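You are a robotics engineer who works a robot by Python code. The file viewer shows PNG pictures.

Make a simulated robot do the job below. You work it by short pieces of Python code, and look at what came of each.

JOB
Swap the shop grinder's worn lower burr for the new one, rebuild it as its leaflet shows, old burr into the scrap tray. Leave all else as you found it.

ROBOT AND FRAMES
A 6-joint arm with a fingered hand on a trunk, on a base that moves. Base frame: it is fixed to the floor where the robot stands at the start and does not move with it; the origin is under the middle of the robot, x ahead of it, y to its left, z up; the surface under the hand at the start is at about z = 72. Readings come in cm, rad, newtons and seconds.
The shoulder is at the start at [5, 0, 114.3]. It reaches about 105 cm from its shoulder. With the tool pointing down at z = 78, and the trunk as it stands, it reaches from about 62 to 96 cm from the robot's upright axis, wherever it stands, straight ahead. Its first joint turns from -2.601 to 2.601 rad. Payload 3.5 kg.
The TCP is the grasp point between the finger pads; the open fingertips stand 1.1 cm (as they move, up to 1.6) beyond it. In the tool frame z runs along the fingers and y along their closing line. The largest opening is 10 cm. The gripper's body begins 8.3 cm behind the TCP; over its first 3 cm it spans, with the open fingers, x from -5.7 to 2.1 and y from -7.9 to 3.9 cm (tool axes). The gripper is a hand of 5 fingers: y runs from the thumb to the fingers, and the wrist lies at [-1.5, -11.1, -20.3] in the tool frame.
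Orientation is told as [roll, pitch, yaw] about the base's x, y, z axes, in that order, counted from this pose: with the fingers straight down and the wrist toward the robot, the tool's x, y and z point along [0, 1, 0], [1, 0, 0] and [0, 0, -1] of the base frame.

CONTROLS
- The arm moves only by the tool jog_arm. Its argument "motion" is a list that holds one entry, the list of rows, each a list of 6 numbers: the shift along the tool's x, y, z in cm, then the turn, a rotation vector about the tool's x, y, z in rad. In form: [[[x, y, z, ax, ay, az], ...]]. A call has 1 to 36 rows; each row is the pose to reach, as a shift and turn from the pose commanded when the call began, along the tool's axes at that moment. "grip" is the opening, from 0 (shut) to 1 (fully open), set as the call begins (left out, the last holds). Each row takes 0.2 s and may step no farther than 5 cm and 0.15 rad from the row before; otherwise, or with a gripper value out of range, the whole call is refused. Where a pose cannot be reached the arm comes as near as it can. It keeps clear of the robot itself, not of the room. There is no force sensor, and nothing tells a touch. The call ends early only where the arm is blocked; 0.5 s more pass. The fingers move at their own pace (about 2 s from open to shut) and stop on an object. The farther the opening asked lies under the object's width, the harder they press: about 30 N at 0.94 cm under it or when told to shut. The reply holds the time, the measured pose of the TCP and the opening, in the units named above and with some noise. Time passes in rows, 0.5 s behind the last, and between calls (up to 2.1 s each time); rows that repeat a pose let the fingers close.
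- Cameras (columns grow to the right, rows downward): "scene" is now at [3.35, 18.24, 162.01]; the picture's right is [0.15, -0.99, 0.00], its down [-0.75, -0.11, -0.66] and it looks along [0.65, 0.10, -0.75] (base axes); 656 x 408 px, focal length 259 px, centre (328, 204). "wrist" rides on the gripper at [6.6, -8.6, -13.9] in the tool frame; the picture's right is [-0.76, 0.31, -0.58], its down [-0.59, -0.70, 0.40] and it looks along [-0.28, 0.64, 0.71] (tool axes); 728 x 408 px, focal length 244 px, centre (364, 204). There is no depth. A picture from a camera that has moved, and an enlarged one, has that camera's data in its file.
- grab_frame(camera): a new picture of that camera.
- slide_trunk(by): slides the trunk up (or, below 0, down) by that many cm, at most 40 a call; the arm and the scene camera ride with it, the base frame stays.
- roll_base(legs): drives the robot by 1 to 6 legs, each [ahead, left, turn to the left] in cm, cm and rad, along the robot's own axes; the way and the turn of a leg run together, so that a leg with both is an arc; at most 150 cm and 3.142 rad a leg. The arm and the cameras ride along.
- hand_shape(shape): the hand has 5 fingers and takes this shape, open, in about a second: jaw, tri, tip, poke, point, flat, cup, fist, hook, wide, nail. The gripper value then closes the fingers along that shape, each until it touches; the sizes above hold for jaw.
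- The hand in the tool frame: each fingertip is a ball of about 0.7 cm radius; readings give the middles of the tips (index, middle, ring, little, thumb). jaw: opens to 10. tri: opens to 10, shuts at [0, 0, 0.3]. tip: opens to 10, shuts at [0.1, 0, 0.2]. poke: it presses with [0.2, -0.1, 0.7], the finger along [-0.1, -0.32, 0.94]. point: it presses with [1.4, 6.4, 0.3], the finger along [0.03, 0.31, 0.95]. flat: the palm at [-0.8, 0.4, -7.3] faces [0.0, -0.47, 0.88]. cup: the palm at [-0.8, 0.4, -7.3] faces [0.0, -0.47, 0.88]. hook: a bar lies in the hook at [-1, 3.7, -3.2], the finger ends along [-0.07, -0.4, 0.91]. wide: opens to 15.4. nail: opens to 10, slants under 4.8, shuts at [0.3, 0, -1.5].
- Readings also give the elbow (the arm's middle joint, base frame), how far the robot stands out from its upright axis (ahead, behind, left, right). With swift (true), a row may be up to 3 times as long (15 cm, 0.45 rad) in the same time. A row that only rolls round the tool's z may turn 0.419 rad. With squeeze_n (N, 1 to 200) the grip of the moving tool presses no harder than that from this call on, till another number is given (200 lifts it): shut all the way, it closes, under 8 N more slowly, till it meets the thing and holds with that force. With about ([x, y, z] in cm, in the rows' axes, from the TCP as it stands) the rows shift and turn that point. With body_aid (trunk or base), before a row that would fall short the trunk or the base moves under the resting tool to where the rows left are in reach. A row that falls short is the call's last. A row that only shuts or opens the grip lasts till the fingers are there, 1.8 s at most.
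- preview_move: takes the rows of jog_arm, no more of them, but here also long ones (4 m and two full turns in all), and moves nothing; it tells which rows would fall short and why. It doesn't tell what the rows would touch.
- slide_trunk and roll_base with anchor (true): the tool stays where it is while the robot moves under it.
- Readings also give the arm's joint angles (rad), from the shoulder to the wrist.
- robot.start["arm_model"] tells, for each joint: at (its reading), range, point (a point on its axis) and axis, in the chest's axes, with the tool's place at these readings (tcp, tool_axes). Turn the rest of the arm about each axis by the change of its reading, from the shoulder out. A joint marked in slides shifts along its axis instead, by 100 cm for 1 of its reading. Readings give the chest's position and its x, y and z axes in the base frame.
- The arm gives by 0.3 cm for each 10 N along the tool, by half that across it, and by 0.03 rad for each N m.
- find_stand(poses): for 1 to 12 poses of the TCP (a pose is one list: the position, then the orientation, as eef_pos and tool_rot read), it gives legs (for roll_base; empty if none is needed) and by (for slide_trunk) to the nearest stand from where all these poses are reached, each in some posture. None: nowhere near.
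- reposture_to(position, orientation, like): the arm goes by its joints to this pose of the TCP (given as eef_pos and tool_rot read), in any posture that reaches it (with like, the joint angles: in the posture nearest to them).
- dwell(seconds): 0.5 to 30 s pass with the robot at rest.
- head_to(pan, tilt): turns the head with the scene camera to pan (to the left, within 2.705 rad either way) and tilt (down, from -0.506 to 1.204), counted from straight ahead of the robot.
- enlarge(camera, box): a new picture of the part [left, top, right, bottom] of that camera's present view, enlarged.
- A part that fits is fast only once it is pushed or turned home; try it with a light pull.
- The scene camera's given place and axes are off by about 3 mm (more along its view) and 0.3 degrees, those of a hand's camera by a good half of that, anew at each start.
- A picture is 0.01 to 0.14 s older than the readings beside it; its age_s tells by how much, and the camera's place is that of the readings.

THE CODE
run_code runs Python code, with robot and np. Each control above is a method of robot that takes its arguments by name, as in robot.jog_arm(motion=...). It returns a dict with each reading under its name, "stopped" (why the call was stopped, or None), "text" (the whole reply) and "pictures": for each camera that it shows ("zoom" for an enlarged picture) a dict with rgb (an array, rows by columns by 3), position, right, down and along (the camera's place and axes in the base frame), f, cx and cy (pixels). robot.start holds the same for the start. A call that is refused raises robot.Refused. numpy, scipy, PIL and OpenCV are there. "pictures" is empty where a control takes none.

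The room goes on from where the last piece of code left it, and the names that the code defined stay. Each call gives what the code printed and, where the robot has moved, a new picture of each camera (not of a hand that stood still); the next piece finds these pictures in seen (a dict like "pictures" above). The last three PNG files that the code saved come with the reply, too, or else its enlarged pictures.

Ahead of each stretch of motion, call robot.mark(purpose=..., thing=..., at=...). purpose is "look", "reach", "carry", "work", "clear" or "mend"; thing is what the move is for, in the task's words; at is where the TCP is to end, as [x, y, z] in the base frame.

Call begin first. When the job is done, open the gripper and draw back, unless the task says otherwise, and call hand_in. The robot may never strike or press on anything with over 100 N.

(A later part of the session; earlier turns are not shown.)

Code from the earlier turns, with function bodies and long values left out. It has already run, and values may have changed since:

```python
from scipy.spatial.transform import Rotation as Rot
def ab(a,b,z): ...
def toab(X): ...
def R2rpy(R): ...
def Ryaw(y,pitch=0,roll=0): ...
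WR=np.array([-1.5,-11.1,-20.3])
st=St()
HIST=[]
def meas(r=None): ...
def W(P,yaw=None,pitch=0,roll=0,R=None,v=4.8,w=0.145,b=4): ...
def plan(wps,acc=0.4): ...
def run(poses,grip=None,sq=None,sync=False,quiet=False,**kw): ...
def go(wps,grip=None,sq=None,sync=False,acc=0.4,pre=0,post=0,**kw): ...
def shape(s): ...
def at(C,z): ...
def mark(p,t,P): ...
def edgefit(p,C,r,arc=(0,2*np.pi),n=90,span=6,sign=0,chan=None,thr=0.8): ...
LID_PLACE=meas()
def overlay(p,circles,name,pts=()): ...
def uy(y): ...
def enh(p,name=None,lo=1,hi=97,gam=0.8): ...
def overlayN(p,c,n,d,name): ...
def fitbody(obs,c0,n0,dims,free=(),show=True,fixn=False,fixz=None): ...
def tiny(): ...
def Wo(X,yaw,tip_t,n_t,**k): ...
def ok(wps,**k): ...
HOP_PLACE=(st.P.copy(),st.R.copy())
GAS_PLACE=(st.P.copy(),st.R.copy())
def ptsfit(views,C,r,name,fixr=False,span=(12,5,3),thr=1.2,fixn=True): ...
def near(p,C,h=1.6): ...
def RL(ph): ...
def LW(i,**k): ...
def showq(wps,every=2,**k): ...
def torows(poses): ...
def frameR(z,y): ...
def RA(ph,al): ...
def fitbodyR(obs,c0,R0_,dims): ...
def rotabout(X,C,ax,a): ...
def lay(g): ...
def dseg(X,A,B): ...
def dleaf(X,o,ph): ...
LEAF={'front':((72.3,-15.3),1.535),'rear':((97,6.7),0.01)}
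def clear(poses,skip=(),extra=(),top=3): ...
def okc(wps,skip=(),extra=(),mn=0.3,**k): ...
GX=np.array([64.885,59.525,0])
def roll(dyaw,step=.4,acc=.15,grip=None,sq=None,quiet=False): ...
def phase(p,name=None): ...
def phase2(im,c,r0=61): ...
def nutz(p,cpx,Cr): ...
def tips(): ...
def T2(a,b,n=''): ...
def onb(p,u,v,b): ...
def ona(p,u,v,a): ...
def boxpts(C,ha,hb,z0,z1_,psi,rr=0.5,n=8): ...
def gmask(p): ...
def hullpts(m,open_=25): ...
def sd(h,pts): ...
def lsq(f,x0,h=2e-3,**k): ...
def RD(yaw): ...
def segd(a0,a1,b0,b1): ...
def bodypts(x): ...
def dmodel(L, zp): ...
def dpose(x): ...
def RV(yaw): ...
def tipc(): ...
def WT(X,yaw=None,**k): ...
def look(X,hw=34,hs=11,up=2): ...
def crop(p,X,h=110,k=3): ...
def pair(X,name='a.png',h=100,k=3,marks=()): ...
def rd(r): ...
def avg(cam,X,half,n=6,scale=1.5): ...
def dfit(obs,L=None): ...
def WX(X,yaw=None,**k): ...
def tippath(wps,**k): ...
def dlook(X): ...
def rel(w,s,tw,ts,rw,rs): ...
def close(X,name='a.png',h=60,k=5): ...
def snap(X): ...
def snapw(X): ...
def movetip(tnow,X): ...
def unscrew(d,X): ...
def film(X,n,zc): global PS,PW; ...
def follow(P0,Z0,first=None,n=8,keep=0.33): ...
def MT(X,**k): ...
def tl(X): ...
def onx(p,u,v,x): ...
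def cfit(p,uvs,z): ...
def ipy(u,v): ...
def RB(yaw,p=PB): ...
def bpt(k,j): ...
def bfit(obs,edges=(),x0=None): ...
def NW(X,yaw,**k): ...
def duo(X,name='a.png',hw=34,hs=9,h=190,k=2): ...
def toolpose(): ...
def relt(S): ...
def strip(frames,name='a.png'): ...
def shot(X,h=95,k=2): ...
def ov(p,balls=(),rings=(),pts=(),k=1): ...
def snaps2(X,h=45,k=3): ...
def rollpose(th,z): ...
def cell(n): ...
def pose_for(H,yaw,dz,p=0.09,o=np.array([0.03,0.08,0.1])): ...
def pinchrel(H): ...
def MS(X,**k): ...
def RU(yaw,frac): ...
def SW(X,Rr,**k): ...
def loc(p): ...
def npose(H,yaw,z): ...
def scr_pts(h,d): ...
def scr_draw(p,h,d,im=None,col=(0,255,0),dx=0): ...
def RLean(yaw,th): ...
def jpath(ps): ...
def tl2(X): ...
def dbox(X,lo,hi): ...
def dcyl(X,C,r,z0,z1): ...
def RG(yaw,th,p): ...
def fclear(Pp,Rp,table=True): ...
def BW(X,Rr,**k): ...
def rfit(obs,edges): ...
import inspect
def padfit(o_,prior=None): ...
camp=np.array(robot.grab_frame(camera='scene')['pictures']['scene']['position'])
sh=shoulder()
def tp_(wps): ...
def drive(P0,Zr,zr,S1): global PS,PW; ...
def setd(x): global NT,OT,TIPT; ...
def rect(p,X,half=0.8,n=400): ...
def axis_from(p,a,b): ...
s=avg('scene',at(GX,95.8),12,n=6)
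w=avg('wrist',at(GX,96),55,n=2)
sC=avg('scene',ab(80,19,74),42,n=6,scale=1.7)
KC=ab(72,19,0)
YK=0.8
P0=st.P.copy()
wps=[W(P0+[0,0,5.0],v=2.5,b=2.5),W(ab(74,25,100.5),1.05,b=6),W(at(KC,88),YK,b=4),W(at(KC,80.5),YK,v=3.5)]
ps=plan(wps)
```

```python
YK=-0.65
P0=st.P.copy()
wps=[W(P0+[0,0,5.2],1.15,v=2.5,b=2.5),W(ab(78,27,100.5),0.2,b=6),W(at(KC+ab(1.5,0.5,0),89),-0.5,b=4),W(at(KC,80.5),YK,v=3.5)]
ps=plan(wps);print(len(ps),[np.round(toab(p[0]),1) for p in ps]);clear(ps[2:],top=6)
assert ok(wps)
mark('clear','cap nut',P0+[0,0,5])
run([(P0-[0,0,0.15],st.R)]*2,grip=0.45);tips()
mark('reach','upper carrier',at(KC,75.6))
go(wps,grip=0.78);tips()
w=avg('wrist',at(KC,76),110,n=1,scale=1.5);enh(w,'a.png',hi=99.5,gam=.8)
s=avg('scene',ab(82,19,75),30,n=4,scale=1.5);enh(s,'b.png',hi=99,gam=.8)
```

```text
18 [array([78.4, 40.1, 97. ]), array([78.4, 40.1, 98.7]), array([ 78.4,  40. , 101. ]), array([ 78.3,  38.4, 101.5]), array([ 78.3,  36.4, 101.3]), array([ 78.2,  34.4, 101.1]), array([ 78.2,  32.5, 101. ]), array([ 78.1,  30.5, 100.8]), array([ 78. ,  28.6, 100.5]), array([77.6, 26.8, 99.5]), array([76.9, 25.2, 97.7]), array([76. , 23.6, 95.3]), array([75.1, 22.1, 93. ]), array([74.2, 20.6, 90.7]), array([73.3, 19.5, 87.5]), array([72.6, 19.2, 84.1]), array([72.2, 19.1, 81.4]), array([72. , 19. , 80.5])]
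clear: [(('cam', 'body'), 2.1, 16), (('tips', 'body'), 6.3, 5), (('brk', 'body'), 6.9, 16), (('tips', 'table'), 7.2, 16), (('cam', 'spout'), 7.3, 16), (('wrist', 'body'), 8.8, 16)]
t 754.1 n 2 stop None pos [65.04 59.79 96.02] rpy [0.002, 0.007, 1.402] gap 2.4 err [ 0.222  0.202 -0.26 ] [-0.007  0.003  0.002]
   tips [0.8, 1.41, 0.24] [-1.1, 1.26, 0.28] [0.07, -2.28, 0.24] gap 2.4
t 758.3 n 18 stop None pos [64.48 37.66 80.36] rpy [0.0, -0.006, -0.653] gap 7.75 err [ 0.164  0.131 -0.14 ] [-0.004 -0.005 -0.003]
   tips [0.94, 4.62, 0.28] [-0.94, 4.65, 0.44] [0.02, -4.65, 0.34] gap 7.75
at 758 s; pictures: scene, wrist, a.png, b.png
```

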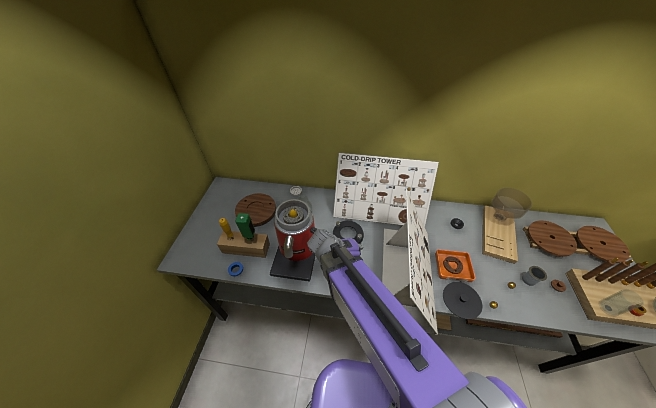

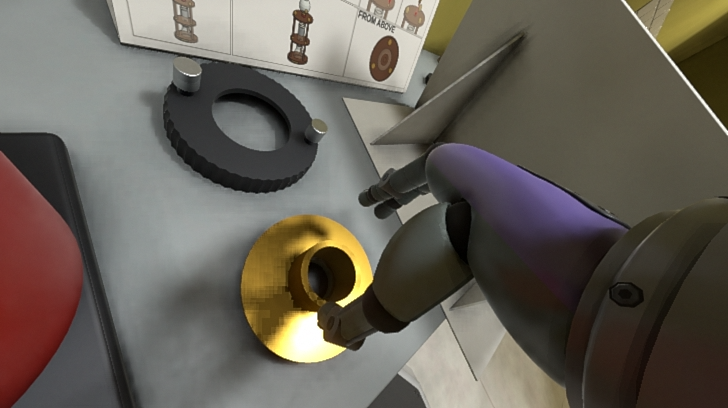

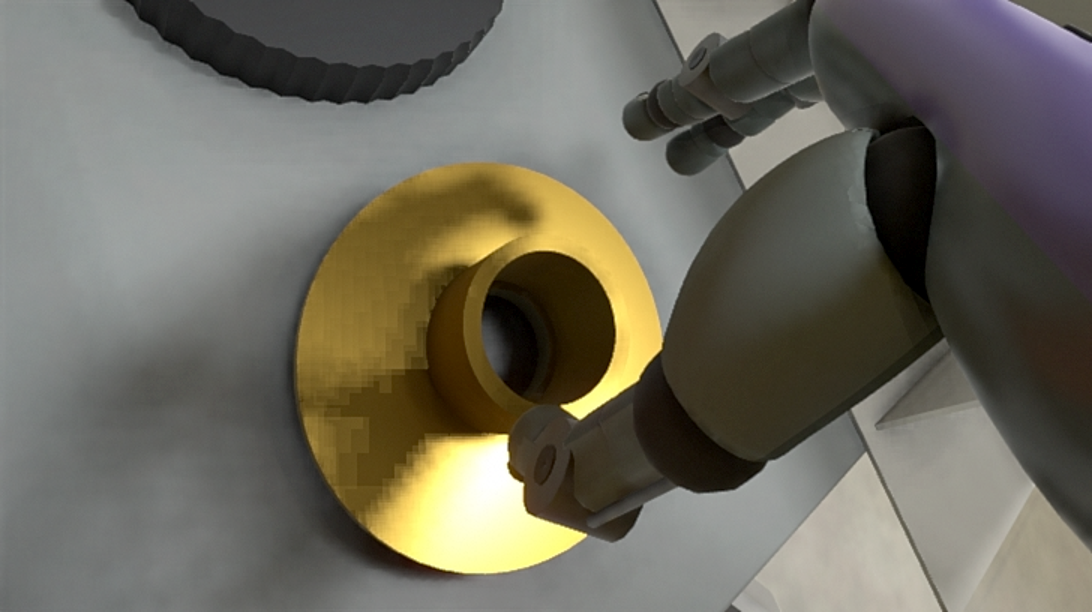

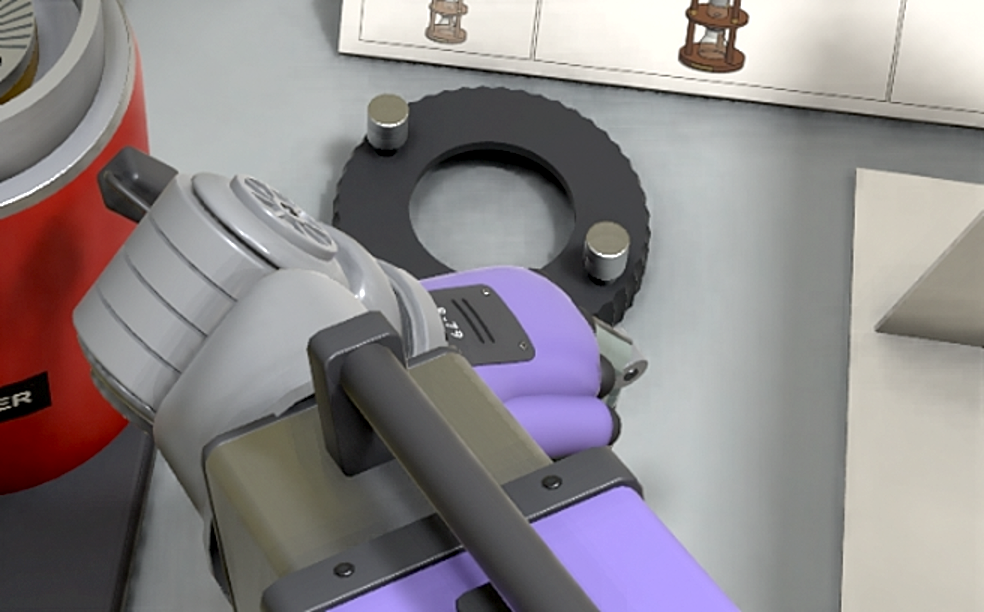

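```python
ob=[(w,'i',[(481,330),(490,285),(515,258),(548,251),(585,265),(608,298),(616,335),(608,372),(590,396),(500,378)]),(w,'n',[(462,330),(468,285),(490,253),(525,235),(475,380),(497,410)]),
    (w,'p',[(297,360),(308,290),(345,222),(410,178),(480,162),(550,178),(610,222),(648,285),(305,425),(345,505),(410,558),(480,574),(560,554)]),(w,'nb',[(427,350),(433,310),(450,282),(436,390),(460,420)])]
cK,nK,dK=fitbody(ob,at(KC,76.75),(0,0),dict(n=(0,2.7),i=(0,2.25),p=(2.8,6.19),nb=(2.8,2.7)),free=[('i',1),('p',0),('nb',0)],fixn=True);print(toab(cK))
cK,nK,dK=fitbody(ob,at(KC,76.75),(0,0),dict(n=(0,2.7),i=(0,2.25),p=(2.8,6.19),nb=(2.8,2.7)),free=[('i',1),('p',0),('nb',0),('n',1)],fixn=True,fixz=76.75);print(toab(cK))
w2=avg('wrist',ab(88,19,75),100,n=2,scale=1.5);enh(w2,'b.png',hi=99.5,gam=.7)
for y in (-0.65,-0.5,-0.35): clear([(at(cK,75.5),Ryaw(y))],skip=('table',));print(y,np.linalg.norm(at(cK,75.5)+Ryaw(y)@WR-sh))
```

```text
c [63.484 37.715 76.43 ] n [-0.  0.  1.] {'n': [0.0, 2.7], 'i': [0.0, 2.21], 'p': [2.77, 6.19], 'nb': [2.74, 2.7]} res 0.029 0.099
[71.247 19.402 76.43 ]
c [63.453 37.799 76.748] n [-0.  0.  1.] {'n': [0.0, 2.78], 'i': [0.0, 2.17], 'p': [2.97, 6.19], 'nb': [2.82, 2.7]} res 0.041 0.111
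[71.24  19.491 76.748]
clear: [(('cam', 'body'), 2.1, 1), (('brk', 'body'), 6.3, 1), (('cam', 'spout'), 6.4, 1)]
-0.65 54.369920201529595
clear: [(('cam', 'body'), 3.2, 1), (('cam', 'spout'), 6.4, 1), (('brk', 'body'), 7.6, 1)]
-0.5 52.935911385819125
clear: [(('cam', 'body'), 4.5, 1), (('cam', 'spout'), 6.7, 1), (('brk', 'body'), 8.9, 1)]
-0.35 51.59508076148362
at 758 s; pictures: b.png
```

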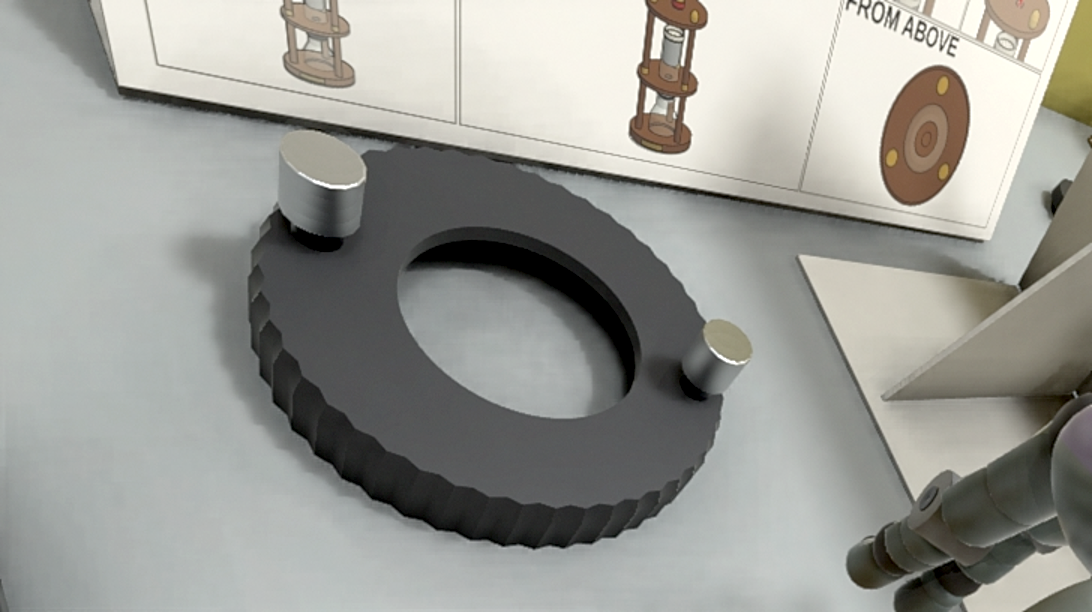

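```python
pA=T2((w2,322,158),(s,387,109),'pegA');pB=T2((w2,727,342),(s,607,238),'pegB')
oc=[(w2,'i',[(398,285),(415,248),(470,227),(540,244),(600,290),(640,365),(622,405),(570,418),(490,397),(425,345)]),(s,'i',[(409,205),(430,162),(487,142),(548,163),(577,213),(560,257),(430,250)])]
cC,nC,_=fitbody(oc,ab(88,19,74.5),(0,0),dict(i=(0,3.6)),fixn=True);print('collar',cC,toab(cC),'peg dir',np.arctan2(*(pA-pB)[1::-1]),(pA+pB)/2)
YK=-0.55;O=np.array([0.15,0.12,-0.17]);KC=np.array([63.47,37.74,0])
T=at(KC,75.35)-0.08*uy(YK)-O
mark('reach','upper carrier',T)
go([W(T+[0,0,2.6],YK,v=2,b=1),W(T,YK,v=1.5)]);tips()
run([(st.P,st.R)],grip=0,sq=16);tips()
w=avg('wrist',at(KC,75),120,n=1,scale=1.5);enh(w,'a.png',hi=99.5,gam=.8)
```

```text
pegA [80.62 47.65 76.93] ab [90.41 24.4  76.93] [0.03 0.03]
pegB [78.05 36.7  77.03] ab [85.01 14.53 77.03] [0.07 0.07]
c [79.383 42.074 74.225] n [ 0. -0.  1.] {'i': [0.0, 3.6]} res 0.06 0.24
collar [79.383 42.074 74.225] [87.734 19.358 74.225] peg dir 1.3404664014163497 [79.335 42.175 76.98 ]
t 759.6 n 5 stop None pos [63.19 37.71 75.25] rpy [-0.002, 0.0, -0.549] gap 7.75 err [-0.062  0.048 -0.27 ] [-0.002  0.001  0.001]
   tips [0.94, 4.62, 0.28] [-0.94, 4.65, 0.44] [0.02, -4.65, 0.34] gap 7.75
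t 762.0 n 1 stop None pos [63.18 37.72 75.27] rpy [-0.002, 0.0, -0.549] gap 5.42 err [-0.072  0.058 -0.25 ] [-0.002  0.001  0.001]
   tips [0.93, 3.39, 0.37] [-0.89, 3.03, 0.38] [-0.02, -3.04, 0.35] gap 5.42
at 762 s; pictures: scene, wrist, a.png
```

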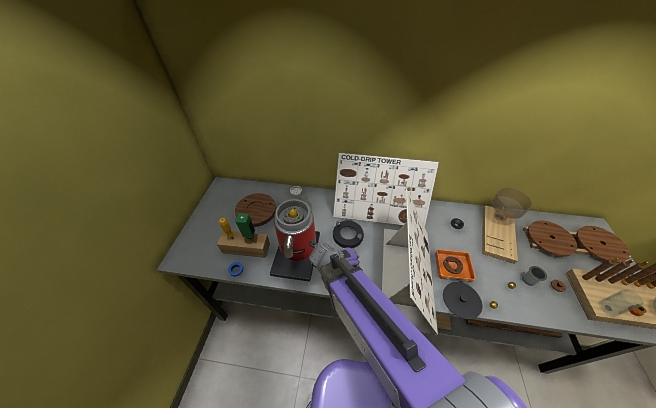

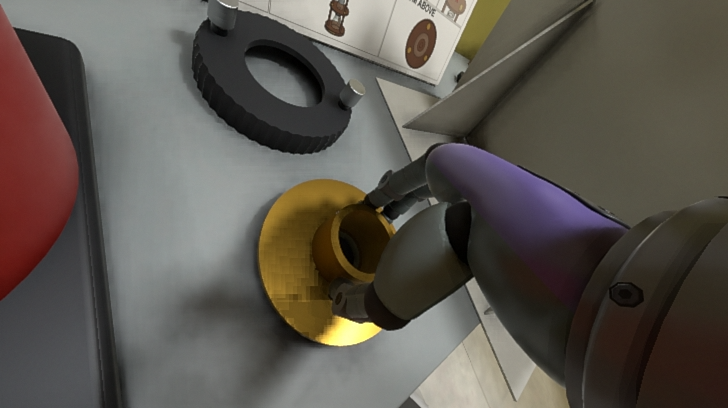

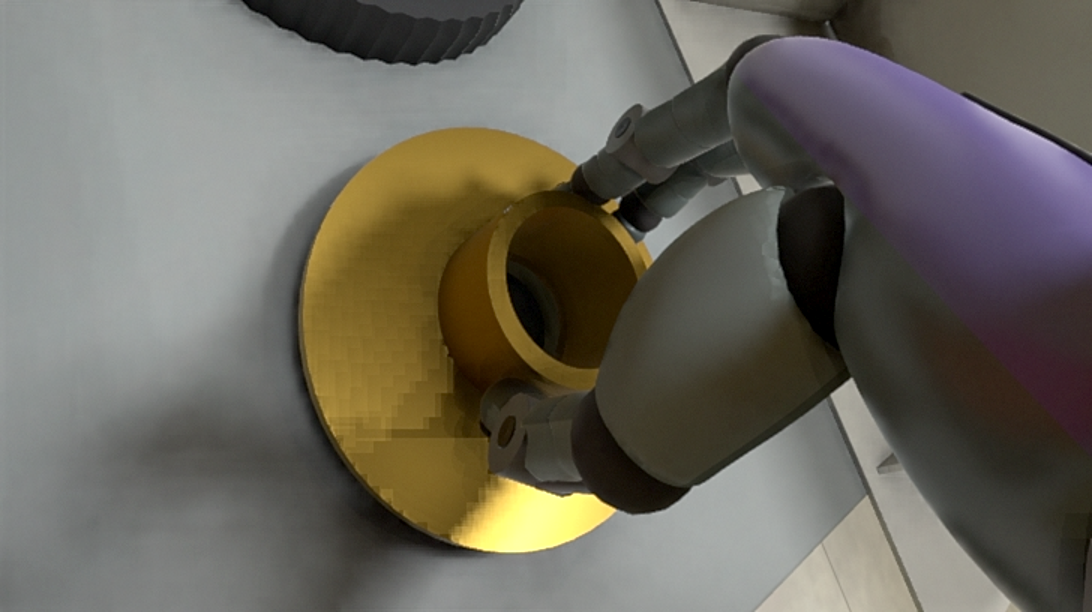

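```python
def kfit(p,pi,pn,pp,pnb,c0,**k):
    ob=[(p,'i',pi),(p,'n',pn),(p,'p',pp),(p,'nb',pnb)]
    c,n,d=fitbody(ob,c0,(0,0),dict(n=(0,2.7),i=(0,2.21),p=(2.77,6.19),nb=(2.76,2.7)),**k);P,R=meas();print('   in tool',R.T@(c-P),R.T@n);return c,n
cK,nK=kfit(w,[(506,265),(515,228),(545,207),(575,208),(610,232),(635,272),(512,305),(535,343),(580,368)],[(487,265),(495,225),(520,198),(550,190),(610,212),(645,248),(497,315),(525,360),(575,389)],[(301,310),(315,240),(355,178),(410,138),(465,127),(530,138),(572,162),(315,395),(360,475),(430,533),(510,552),(580,535),(612,513)],[(439,300),(447,265),(468,240),(447,345),(470,378)],at(KC,76.5))
tiny()
```

```text
c [63.491 37.663 76.446] n [0.007 0.009 1.   ] {'n': [0.0, 2.7], 'i': [0.0, 2.21], 'p': [2.77, 6.19], 'nb': [2.76, 2.7]} res 0.029 0.18
   in tool [ 0.112  0.295 -1.176] [ 0.009  0.001 -1.   ]
at 762 s; pictures: t.png
```

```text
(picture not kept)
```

```python
P,R=meas();KT=R.T@(cK-P);O=np.array([0.15,0.17,-0.3]);P0=st.P.copy()
Pk=at(GX,101.4)-st.R@KT-O
wps=[W(P0+[0,0,3],v=1.5,b=1.5),W(P0+ab(1.5,2,15),v=4,b=5),W(at(P0+ab(3,6,0),102),v=4,b=5),W(Pk+ab(-0.5,-3,1.6),v=3.5,b=2.5),W(Pk,v=2)]
ps=plan(wps,acc=.3);print(len(ps),[np.round([np.linalg.norm(p[0][:2]-GX[:2]),p[0][2]-3.2],1) for p in ps]);clear(ps,skip=('table',));assert ok(wps,acc=.3)
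mark('carry','upper carrier',Pk-[0,0,2.25]);go(wps,acc=.3);tips()
w=avg('wrist',at(GX,98.5),130,n=2,scale=1.5);enh(w,'a.png',hi=99.5,gam=.8)
s=avg('scene',at(GX,97),22,n=4,scale=1.5);enh(s,'b.png',hi=99,gam=.8)
```

```text
16 [array([21.9, 73. ]), array([21.9, 74.4]), array([21.8, 75.8]), array([21.4, 77.9]), array([20.7, 81.3]), array([20., 85.]), array([19. , 88.6]), array([17.8, 92.1]), array([16.3, 95.6]), array([13.7, 98.1]), array([10.6, 98.8]), array([ 7.3, 98.9]), array([ 4.2, 98.8]), array([ 2.2, 98.4]), array([ 0.8, 97.6]), array([ 0.5, 97.3])]
clear: [(('cam', 'body'), 2.6, 4), (('tips', 'body'), 5.8, 16), (('cam', 'spout'), 6.4, 1)]
t 766.5 n 16 stop None pos [ 64.43  59.51 100.43] rpy [-0.008, -0.001, -0.552] gap 4.96 err [ 0.005  0.096 -0.094] [-0.007  0.003 -0.002]
   tips [0.93, 3.39, 0.37] [-0.89, 3.03, 0.38] [-0.13, -2.95, 0.27] gap 4.96
at 766 s; pictures: scene, wrist, a.png, b.png
```

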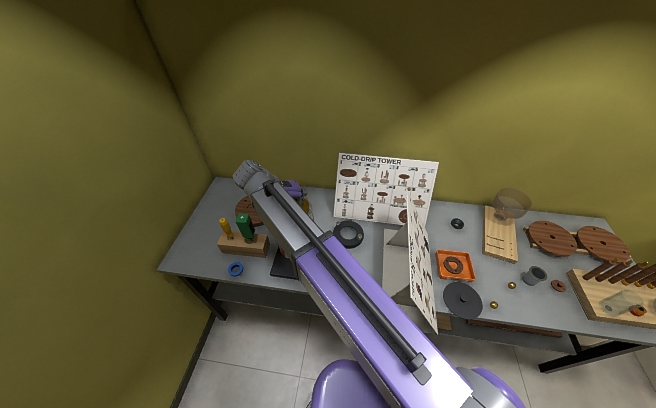

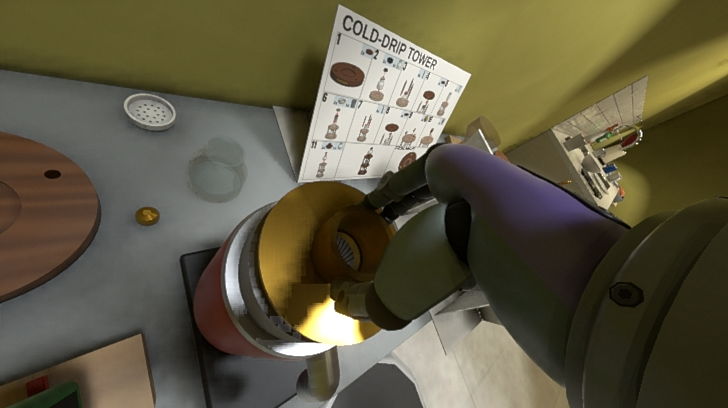

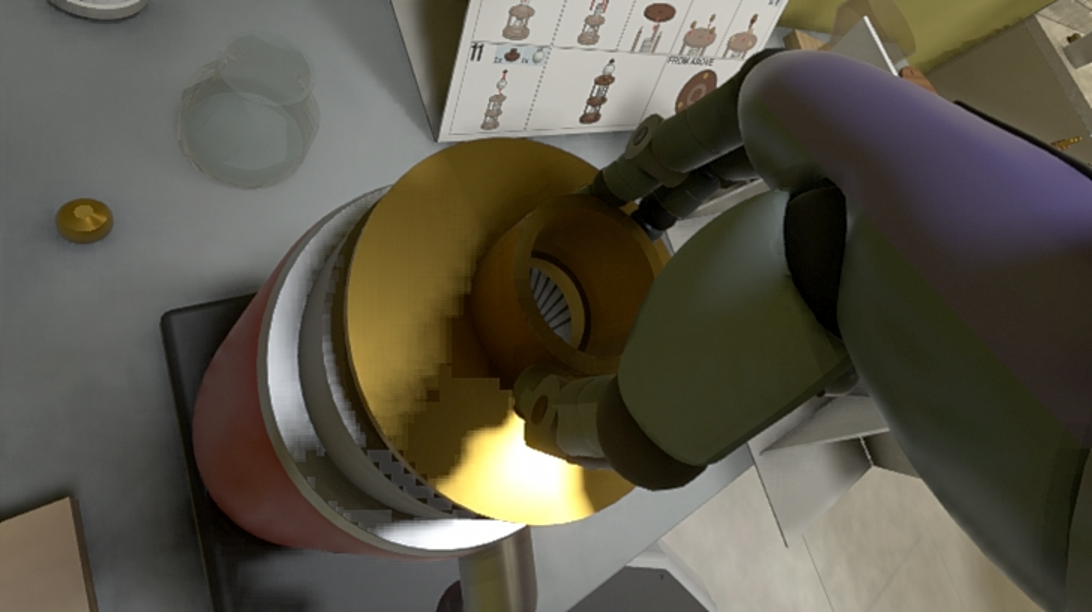

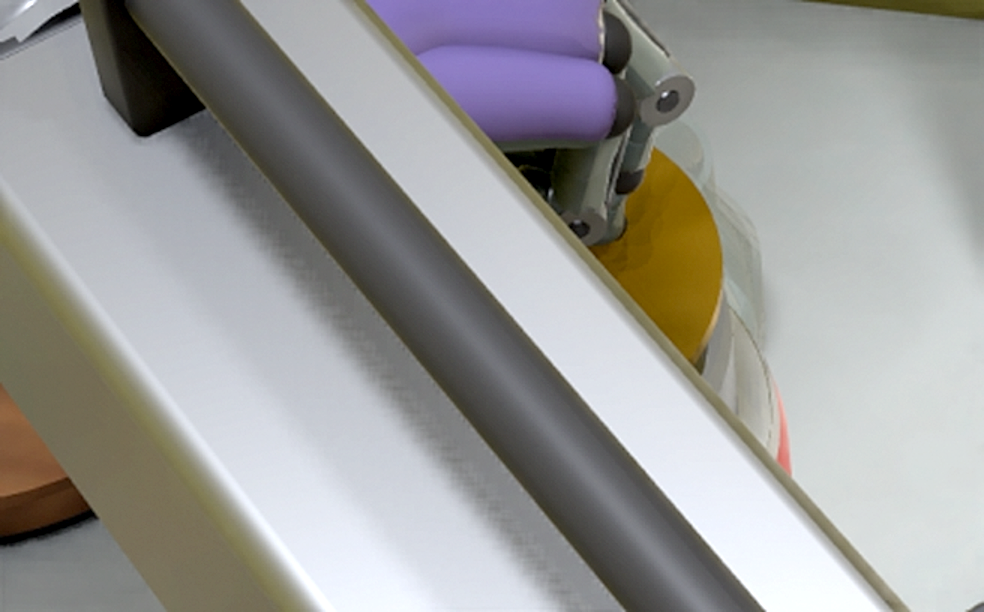

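```python
cK,nK=kfit(w,[(529,265),(536,232),(560,212),(590,212),(535,305),(555,335),(595,356)],[(513,265),(520,228),(545,202),(575,194),(630,216),(660,247),(522,315),(548,352),(590,375)],[(347,305),(355,250),(385,192),(435,152),(495,138),(555,148),(595,170),(362,385),(400,455),(460,505),(535,525),(595,513),(632,490)],[(472,300),(480,265),(498,240),(480,340),(500,372)],at(GX,101.5))
wz=avg('wrist',at(GX,95.5)+6.3*uy(np.arctan2(*(w['position']-at(GX,95))[1::-1])),130,n=3,scale=1.8)
q=enh(wz,hi=99,gam=.6)
overlay(q,[(at(GX,95.9),6.15),(at(GX,93.5),6.15),(at(GX,93.5),7.0),(at(GX,93.5),7.7),(cK-[0,0,2.77],6.19)],'a.png')
```

```text
c [ 64.758  59.494 101.256] n [0.017 0.038 0.999] {'n': [0.0, 2.7], 'i': [0.0, 2.21], 'p': [2.77, 6.19], 'nb': [2.76, 2.7]} res 0.034 0.195
   in tool [ 0.151  0.289 -0.827] [ 0.033 -0.004 -0.999]
at 766 s; pictures: a.png
```

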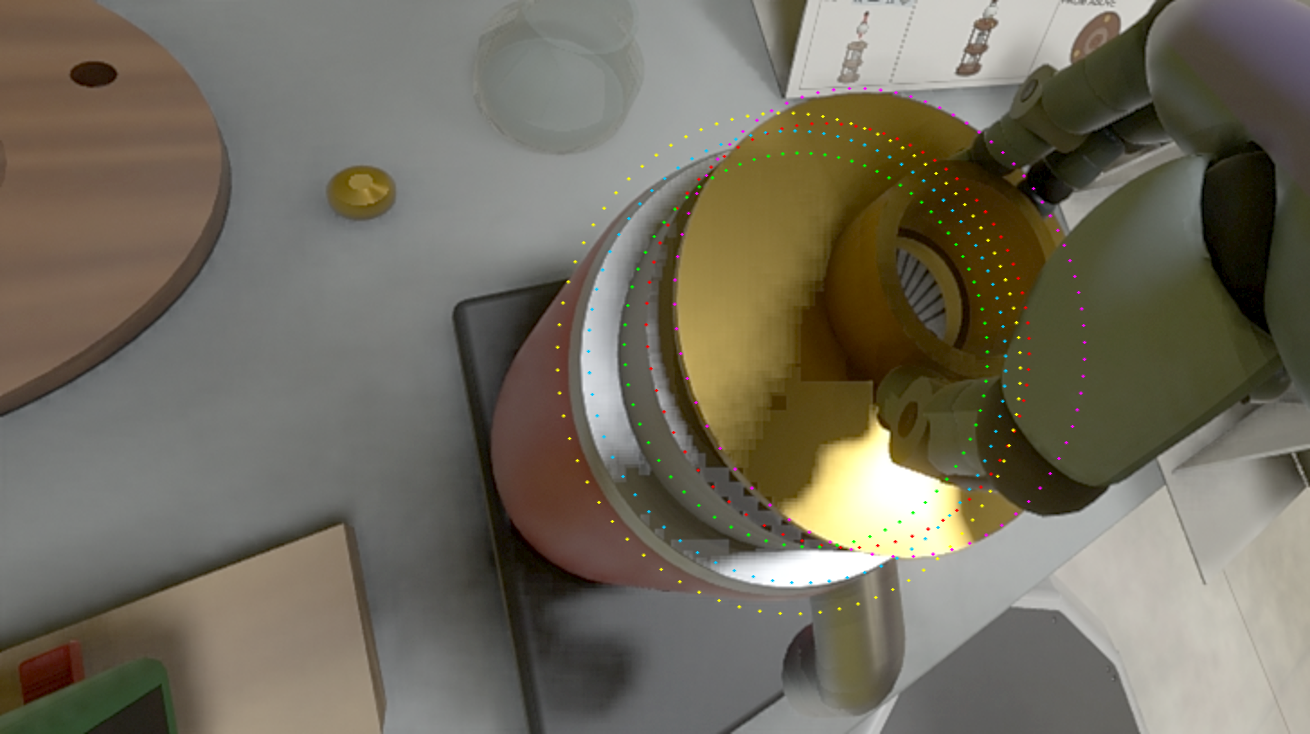

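```python
ob=[(wz,'f',[(720,153),(660,188),(615,240),(588,305),(582,370),(597,440),(635,508),(690,560),(760,587),(830,584),(885,560)]),(wz,'w',[(640,270),(620,340),(625,410),(660,480),(720,530),(790,550)]),(wz,'r',[(655,270),(647,330),(652,390),(680,450),(730,510)])]
cH,_,dH=fitbody(ob,at(GX,95.9),(0,0),dict(r=(0,6.15),w=(2.4,6.15),f=(2.4,7.2)),free=[('f',1),('w',0),('f',0)],fixn=True,fixz=95.9)
sp=cK-3.3*nK;print('spigot centre',sp,'minus housing',sp-cH)
ax=np.cross(nK,[0,0,1.]);dR=Rot.from_rotvec(ax*0.85).as_matrix()
d=(sp-(0.6*cH+0.4*at(GX,95.9)));print(d)
Pl=sp+dR@(st.P-sp)-[d[0],d[1],cK[2]-99.15];Rl=dR@st.R   # commanded pose with the carrier on its seat
print(Pl-st.P)
assert np.linalg.norm(d[:2])<0.6
go([W(Pl+[0,0,1.5],R=Rl,v=0.6,b=0),W(Pl+[0,0,0.9],R=Rl,v=0.5)]);tips()
w=avg('wrist',at(GX,97.5),130,n=2,scale=1.5);q=enh(w,hi=99.5,gam=.7)
overlay(q,[(at(GX,95.9),6.15),(at(GX,93.5),6.15),(at(GX,100.05),2.7),(at(GX,100.05-2.77),6.19)],'a.png')
```

```text
c [64.77  59.519 95.9  ] n [-0.  0.  1.] {'r': [0.0, 6.15], 'w': [3.07, 6.15], 'f': [3.15, 7.02]} res 0.027 0.086
spigot centre [64.702 59.369 97.958] minus housing [-0.068 -0.151  2.059]
[-0.114 -0.153  2.058]
[ 0.077  0.07  -2.11 ]
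t 767.5 n 3 stop None pos [64.58 59.61 99.09] rpy [0.024, -0.002, -0.551] gap 4.98 err [ 0.078  0.126 -0.224] [-0.013  0.    -0.001]
   tips [0.93, 3.39, 0.37] [-0.97, 3.06, 0.35] [0.01, -2.89, 0.27] gap 4.98
at 768 s; pictures: scene, wrist, a.png
```

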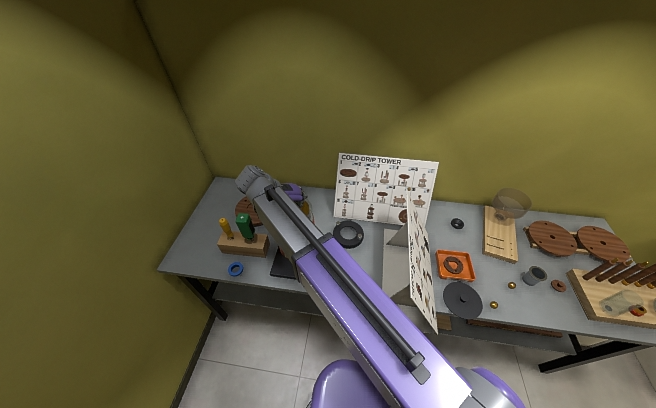

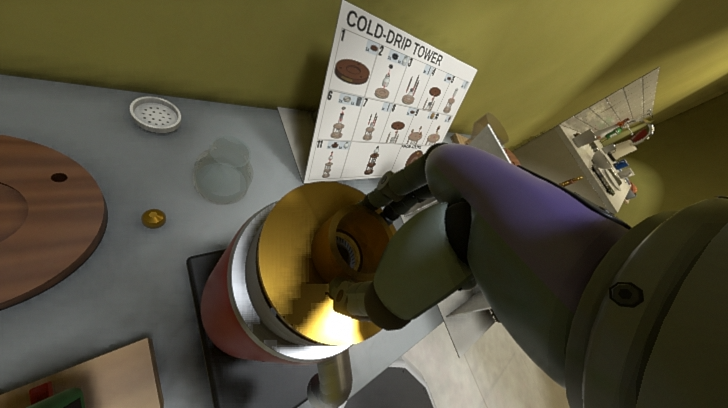

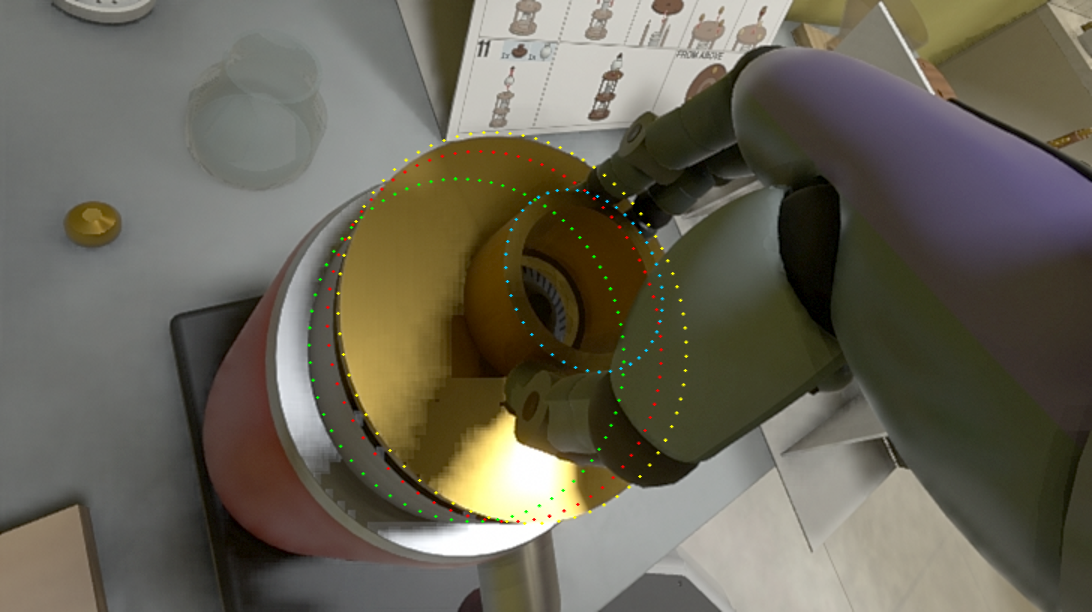

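```python
run([(Pl+[0,0,z],Rl) for z in (0.5,0.15,-0.15,-0.35)]);tips()
w=avg('wrist',at(GX,97),130,n=2,scale=1.5);q=enh(w,hi=99.5,gam=.7)
overlay(q,[(at(GX,95.9),6.15),(at(GX,93.5),6.15),(at(GX,99.15),2.7),(at(GX,99.15-2.77),6.19)],'a.png');enh(w,'b.png',hi=99.5,gam=.7)
```

```text
t 768.6 n 4 stop None pos [64.58 59.56 98.04] rpy [0.026, -0.003, -0.552] gap 4.95 err [ 0.078  0.076 -0.024] [-0.012 -0.002 -0.002]
   tips [0.93, 3.39, 0.37] [-0.97, 3.06, 0.35] [0.01, -2.89, 0.27] gap 4.95
at 769 s; pictures: scene, wrist, a.png, b.png
```

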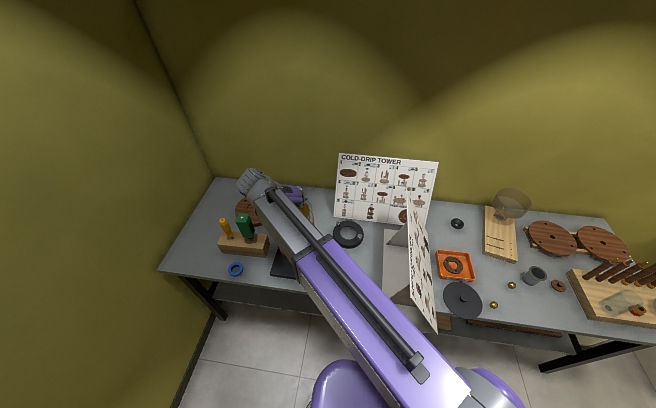

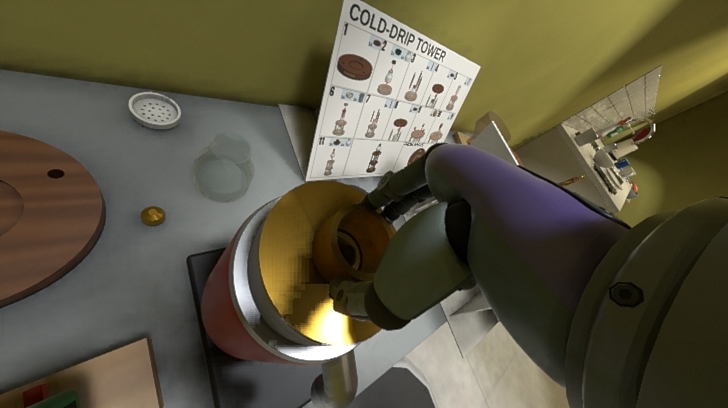

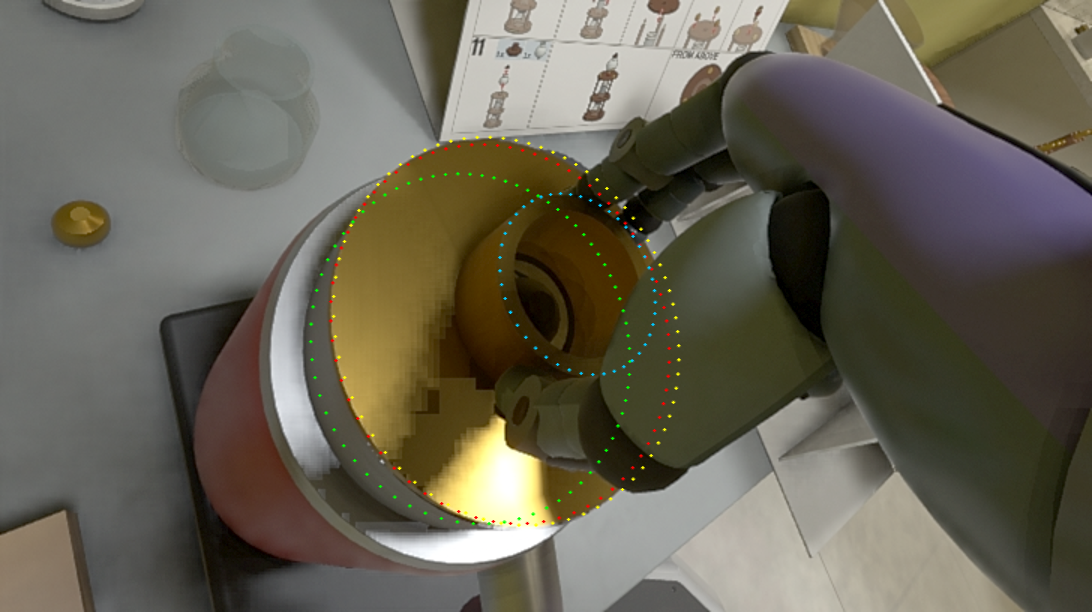

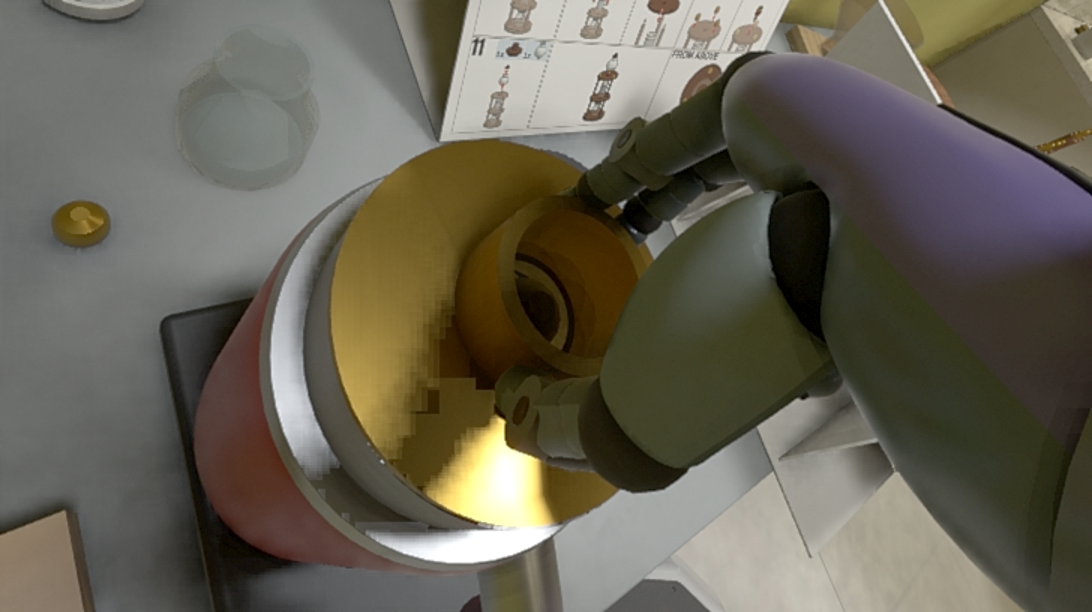

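```python
cK,nK=kfit(w,[(514,270),(520,238),(545,216),(575,212),(605,227),(522,308),(545,340),(585,357)],[(498,270),(505,232),(530,204),(560,195),(630,232),(648,258),(507,315),(533,355),(580,376)],[(331,305),(338,250),(370,192),(420,153),(480,140),(540,150),(580,171),(345,385),(385,457),(445,508),(520,527),(580,515),(617,492)],[(455,305),(463,267),(482,243),(463,345),(485,378)],at(GX,99.1))
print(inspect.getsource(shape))
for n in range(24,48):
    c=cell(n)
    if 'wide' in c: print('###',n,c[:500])
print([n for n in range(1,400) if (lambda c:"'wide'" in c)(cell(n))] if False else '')
tiny()
```

```text
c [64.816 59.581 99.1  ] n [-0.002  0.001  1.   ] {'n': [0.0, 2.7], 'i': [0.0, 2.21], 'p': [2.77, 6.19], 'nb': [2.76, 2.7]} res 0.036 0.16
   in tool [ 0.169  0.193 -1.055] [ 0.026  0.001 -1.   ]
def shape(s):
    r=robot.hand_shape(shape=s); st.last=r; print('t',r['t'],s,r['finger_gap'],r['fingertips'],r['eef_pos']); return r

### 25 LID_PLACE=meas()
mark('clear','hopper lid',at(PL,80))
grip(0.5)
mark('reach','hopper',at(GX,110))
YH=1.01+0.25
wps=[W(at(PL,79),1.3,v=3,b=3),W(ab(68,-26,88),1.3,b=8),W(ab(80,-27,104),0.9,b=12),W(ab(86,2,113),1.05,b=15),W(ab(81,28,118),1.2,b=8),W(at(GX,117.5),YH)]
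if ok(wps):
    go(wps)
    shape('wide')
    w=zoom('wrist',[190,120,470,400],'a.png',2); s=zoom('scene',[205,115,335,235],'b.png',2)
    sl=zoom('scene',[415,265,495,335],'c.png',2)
at 769 s; pictures: t.png
```

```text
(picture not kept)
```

```python
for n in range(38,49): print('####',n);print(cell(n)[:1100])
for i,h in enumerate(HIST[:48]): print(i,h[5],np.round(h[0],1),np.round(R2rpy(h[1]),2),np.round(h[2]-h[0],2),h[4])
```

```text
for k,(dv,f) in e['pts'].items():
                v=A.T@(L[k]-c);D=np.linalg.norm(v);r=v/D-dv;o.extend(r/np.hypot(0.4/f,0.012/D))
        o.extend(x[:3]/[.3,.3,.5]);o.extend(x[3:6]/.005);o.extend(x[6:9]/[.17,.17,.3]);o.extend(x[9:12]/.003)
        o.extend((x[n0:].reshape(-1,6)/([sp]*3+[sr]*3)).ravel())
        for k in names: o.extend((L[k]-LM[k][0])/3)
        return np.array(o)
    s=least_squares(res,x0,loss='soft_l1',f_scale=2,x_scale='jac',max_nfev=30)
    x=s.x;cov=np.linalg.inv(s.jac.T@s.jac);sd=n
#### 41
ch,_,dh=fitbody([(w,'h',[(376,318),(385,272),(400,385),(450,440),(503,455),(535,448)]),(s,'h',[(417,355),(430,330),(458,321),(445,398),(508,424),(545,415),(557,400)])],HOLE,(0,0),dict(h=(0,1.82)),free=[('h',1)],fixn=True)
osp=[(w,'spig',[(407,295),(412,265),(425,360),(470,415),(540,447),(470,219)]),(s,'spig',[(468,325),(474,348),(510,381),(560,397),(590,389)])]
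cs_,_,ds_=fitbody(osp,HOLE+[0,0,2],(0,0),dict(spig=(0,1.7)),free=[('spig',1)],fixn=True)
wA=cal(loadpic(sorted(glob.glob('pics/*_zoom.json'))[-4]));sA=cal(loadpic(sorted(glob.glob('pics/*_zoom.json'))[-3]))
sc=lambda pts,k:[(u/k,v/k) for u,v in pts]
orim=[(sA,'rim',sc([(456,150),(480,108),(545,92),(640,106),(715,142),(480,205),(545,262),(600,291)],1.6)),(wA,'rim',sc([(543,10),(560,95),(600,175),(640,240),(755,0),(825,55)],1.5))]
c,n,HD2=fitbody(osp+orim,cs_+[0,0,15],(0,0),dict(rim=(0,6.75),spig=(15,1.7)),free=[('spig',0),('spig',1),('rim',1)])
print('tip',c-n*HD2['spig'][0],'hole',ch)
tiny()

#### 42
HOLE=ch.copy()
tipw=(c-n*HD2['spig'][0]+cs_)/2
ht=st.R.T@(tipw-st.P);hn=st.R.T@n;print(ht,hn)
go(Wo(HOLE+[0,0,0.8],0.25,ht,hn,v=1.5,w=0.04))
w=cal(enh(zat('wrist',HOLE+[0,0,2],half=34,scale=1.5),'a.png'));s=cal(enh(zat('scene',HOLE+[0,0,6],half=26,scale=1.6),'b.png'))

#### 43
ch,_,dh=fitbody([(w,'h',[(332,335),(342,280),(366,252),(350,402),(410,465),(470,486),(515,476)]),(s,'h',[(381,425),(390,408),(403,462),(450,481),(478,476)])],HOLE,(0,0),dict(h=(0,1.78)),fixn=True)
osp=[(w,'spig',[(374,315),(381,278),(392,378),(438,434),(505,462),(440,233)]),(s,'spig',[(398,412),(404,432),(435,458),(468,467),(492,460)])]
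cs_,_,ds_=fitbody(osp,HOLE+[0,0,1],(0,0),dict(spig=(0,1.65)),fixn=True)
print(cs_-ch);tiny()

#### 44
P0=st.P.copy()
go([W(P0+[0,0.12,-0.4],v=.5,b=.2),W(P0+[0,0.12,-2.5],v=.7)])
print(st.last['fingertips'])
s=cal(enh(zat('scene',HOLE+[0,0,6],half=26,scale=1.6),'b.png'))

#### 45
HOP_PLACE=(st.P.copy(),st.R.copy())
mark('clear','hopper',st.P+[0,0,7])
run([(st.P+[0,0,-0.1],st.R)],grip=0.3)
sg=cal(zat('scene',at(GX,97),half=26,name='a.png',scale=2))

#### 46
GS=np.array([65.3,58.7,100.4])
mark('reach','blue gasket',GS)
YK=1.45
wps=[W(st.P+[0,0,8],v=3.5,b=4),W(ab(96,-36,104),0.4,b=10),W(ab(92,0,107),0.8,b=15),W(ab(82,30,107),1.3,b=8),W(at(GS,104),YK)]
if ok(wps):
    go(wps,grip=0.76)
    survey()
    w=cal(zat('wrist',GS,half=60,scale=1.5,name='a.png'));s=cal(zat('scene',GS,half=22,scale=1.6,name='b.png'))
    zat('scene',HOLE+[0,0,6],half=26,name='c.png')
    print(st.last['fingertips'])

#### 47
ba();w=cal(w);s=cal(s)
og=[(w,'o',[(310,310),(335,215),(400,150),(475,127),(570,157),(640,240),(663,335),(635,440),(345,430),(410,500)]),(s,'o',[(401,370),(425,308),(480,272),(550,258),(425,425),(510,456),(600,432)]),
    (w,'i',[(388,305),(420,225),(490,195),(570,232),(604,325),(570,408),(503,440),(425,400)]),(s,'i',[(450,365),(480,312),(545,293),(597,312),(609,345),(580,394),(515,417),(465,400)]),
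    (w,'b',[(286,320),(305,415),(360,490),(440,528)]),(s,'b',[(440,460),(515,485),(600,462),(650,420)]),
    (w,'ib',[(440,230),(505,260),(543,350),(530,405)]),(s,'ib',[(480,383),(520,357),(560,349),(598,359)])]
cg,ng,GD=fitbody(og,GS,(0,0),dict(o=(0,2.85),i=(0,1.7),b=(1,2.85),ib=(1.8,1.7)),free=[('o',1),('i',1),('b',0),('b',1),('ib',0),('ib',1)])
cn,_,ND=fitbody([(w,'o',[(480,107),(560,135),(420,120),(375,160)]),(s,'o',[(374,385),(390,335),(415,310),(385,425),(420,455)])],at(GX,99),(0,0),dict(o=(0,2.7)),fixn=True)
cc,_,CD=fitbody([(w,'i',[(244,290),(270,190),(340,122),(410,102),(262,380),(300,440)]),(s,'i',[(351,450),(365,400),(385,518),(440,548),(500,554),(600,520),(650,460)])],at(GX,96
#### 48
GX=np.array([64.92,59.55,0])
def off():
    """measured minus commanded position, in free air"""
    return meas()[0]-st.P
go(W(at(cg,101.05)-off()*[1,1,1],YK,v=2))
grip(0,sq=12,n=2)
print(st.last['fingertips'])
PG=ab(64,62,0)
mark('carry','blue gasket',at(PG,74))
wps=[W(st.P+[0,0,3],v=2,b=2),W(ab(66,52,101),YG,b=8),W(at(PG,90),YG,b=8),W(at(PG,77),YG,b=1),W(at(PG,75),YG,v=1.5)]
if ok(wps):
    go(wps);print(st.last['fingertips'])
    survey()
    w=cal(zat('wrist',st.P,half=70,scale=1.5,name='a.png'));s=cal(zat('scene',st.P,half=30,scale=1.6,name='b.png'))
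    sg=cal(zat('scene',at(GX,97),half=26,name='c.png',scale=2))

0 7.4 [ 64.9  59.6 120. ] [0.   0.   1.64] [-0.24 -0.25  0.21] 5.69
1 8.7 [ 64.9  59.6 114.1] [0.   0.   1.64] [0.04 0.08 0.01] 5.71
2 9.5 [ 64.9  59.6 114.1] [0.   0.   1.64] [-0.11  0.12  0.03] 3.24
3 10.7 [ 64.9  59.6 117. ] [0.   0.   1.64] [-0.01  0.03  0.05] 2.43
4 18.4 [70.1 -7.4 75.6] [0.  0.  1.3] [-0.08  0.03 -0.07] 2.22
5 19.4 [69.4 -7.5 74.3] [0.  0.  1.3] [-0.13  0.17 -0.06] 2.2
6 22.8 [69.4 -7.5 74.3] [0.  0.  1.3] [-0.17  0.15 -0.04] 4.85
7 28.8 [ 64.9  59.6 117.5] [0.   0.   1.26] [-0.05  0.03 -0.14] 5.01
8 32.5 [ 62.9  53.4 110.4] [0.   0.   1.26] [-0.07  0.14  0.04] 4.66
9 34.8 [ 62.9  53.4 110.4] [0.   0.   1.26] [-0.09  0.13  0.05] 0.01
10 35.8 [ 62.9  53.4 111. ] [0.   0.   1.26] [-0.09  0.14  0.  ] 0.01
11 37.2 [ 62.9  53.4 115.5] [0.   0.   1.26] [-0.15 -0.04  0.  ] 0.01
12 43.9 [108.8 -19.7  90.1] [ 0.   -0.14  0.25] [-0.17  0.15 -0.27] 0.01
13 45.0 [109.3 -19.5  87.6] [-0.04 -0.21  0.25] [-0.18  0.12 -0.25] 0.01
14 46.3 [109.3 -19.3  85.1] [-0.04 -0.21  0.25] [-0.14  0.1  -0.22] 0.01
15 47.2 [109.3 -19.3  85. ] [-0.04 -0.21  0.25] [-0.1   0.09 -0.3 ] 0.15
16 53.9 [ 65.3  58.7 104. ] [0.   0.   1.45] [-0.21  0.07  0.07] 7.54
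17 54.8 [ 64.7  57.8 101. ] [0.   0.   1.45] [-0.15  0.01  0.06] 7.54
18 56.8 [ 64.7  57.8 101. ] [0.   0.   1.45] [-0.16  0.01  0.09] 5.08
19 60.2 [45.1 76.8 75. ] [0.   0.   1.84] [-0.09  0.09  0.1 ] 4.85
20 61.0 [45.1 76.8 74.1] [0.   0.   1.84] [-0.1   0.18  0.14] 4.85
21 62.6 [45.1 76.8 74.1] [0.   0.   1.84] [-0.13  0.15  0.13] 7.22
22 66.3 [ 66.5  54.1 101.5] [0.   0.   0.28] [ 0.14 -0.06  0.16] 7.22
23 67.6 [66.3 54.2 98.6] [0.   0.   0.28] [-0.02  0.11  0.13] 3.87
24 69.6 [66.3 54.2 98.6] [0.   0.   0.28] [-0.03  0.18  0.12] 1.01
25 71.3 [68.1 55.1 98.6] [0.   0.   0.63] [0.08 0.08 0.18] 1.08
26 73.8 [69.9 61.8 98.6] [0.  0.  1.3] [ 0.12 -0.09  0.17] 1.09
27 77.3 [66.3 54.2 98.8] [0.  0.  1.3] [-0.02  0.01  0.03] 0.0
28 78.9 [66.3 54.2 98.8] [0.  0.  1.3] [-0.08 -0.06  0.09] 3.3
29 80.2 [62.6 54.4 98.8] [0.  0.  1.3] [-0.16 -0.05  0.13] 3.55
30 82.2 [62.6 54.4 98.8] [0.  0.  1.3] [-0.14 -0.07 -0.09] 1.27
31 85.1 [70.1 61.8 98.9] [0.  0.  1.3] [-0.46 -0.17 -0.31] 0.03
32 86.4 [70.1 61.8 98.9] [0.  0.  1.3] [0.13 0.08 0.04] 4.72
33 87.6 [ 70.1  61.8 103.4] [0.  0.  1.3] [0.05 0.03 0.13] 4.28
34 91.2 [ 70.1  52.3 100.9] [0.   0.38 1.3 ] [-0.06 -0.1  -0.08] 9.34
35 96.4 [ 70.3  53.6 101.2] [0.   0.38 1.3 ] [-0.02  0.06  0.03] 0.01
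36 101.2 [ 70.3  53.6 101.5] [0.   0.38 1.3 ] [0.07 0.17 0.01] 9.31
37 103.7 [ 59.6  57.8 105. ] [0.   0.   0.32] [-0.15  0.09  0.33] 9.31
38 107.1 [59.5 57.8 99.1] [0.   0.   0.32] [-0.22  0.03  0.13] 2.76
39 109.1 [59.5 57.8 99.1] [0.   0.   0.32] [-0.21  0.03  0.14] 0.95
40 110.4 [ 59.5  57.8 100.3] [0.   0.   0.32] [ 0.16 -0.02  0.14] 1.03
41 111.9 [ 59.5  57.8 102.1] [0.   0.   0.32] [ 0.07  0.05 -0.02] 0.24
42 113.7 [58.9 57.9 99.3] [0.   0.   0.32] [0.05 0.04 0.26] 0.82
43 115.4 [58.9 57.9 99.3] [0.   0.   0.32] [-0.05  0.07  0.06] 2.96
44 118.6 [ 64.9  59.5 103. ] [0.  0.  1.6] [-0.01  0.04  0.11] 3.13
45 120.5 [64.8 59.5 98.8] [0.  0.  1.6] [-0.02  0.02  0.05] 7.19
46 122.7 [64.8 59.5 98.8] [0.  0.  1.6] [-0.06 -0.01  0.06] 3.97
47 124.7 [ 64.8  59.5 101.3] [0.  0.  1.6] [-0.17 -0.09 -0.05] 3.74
at 769 s; pictures: none, as the robot has not moved
```

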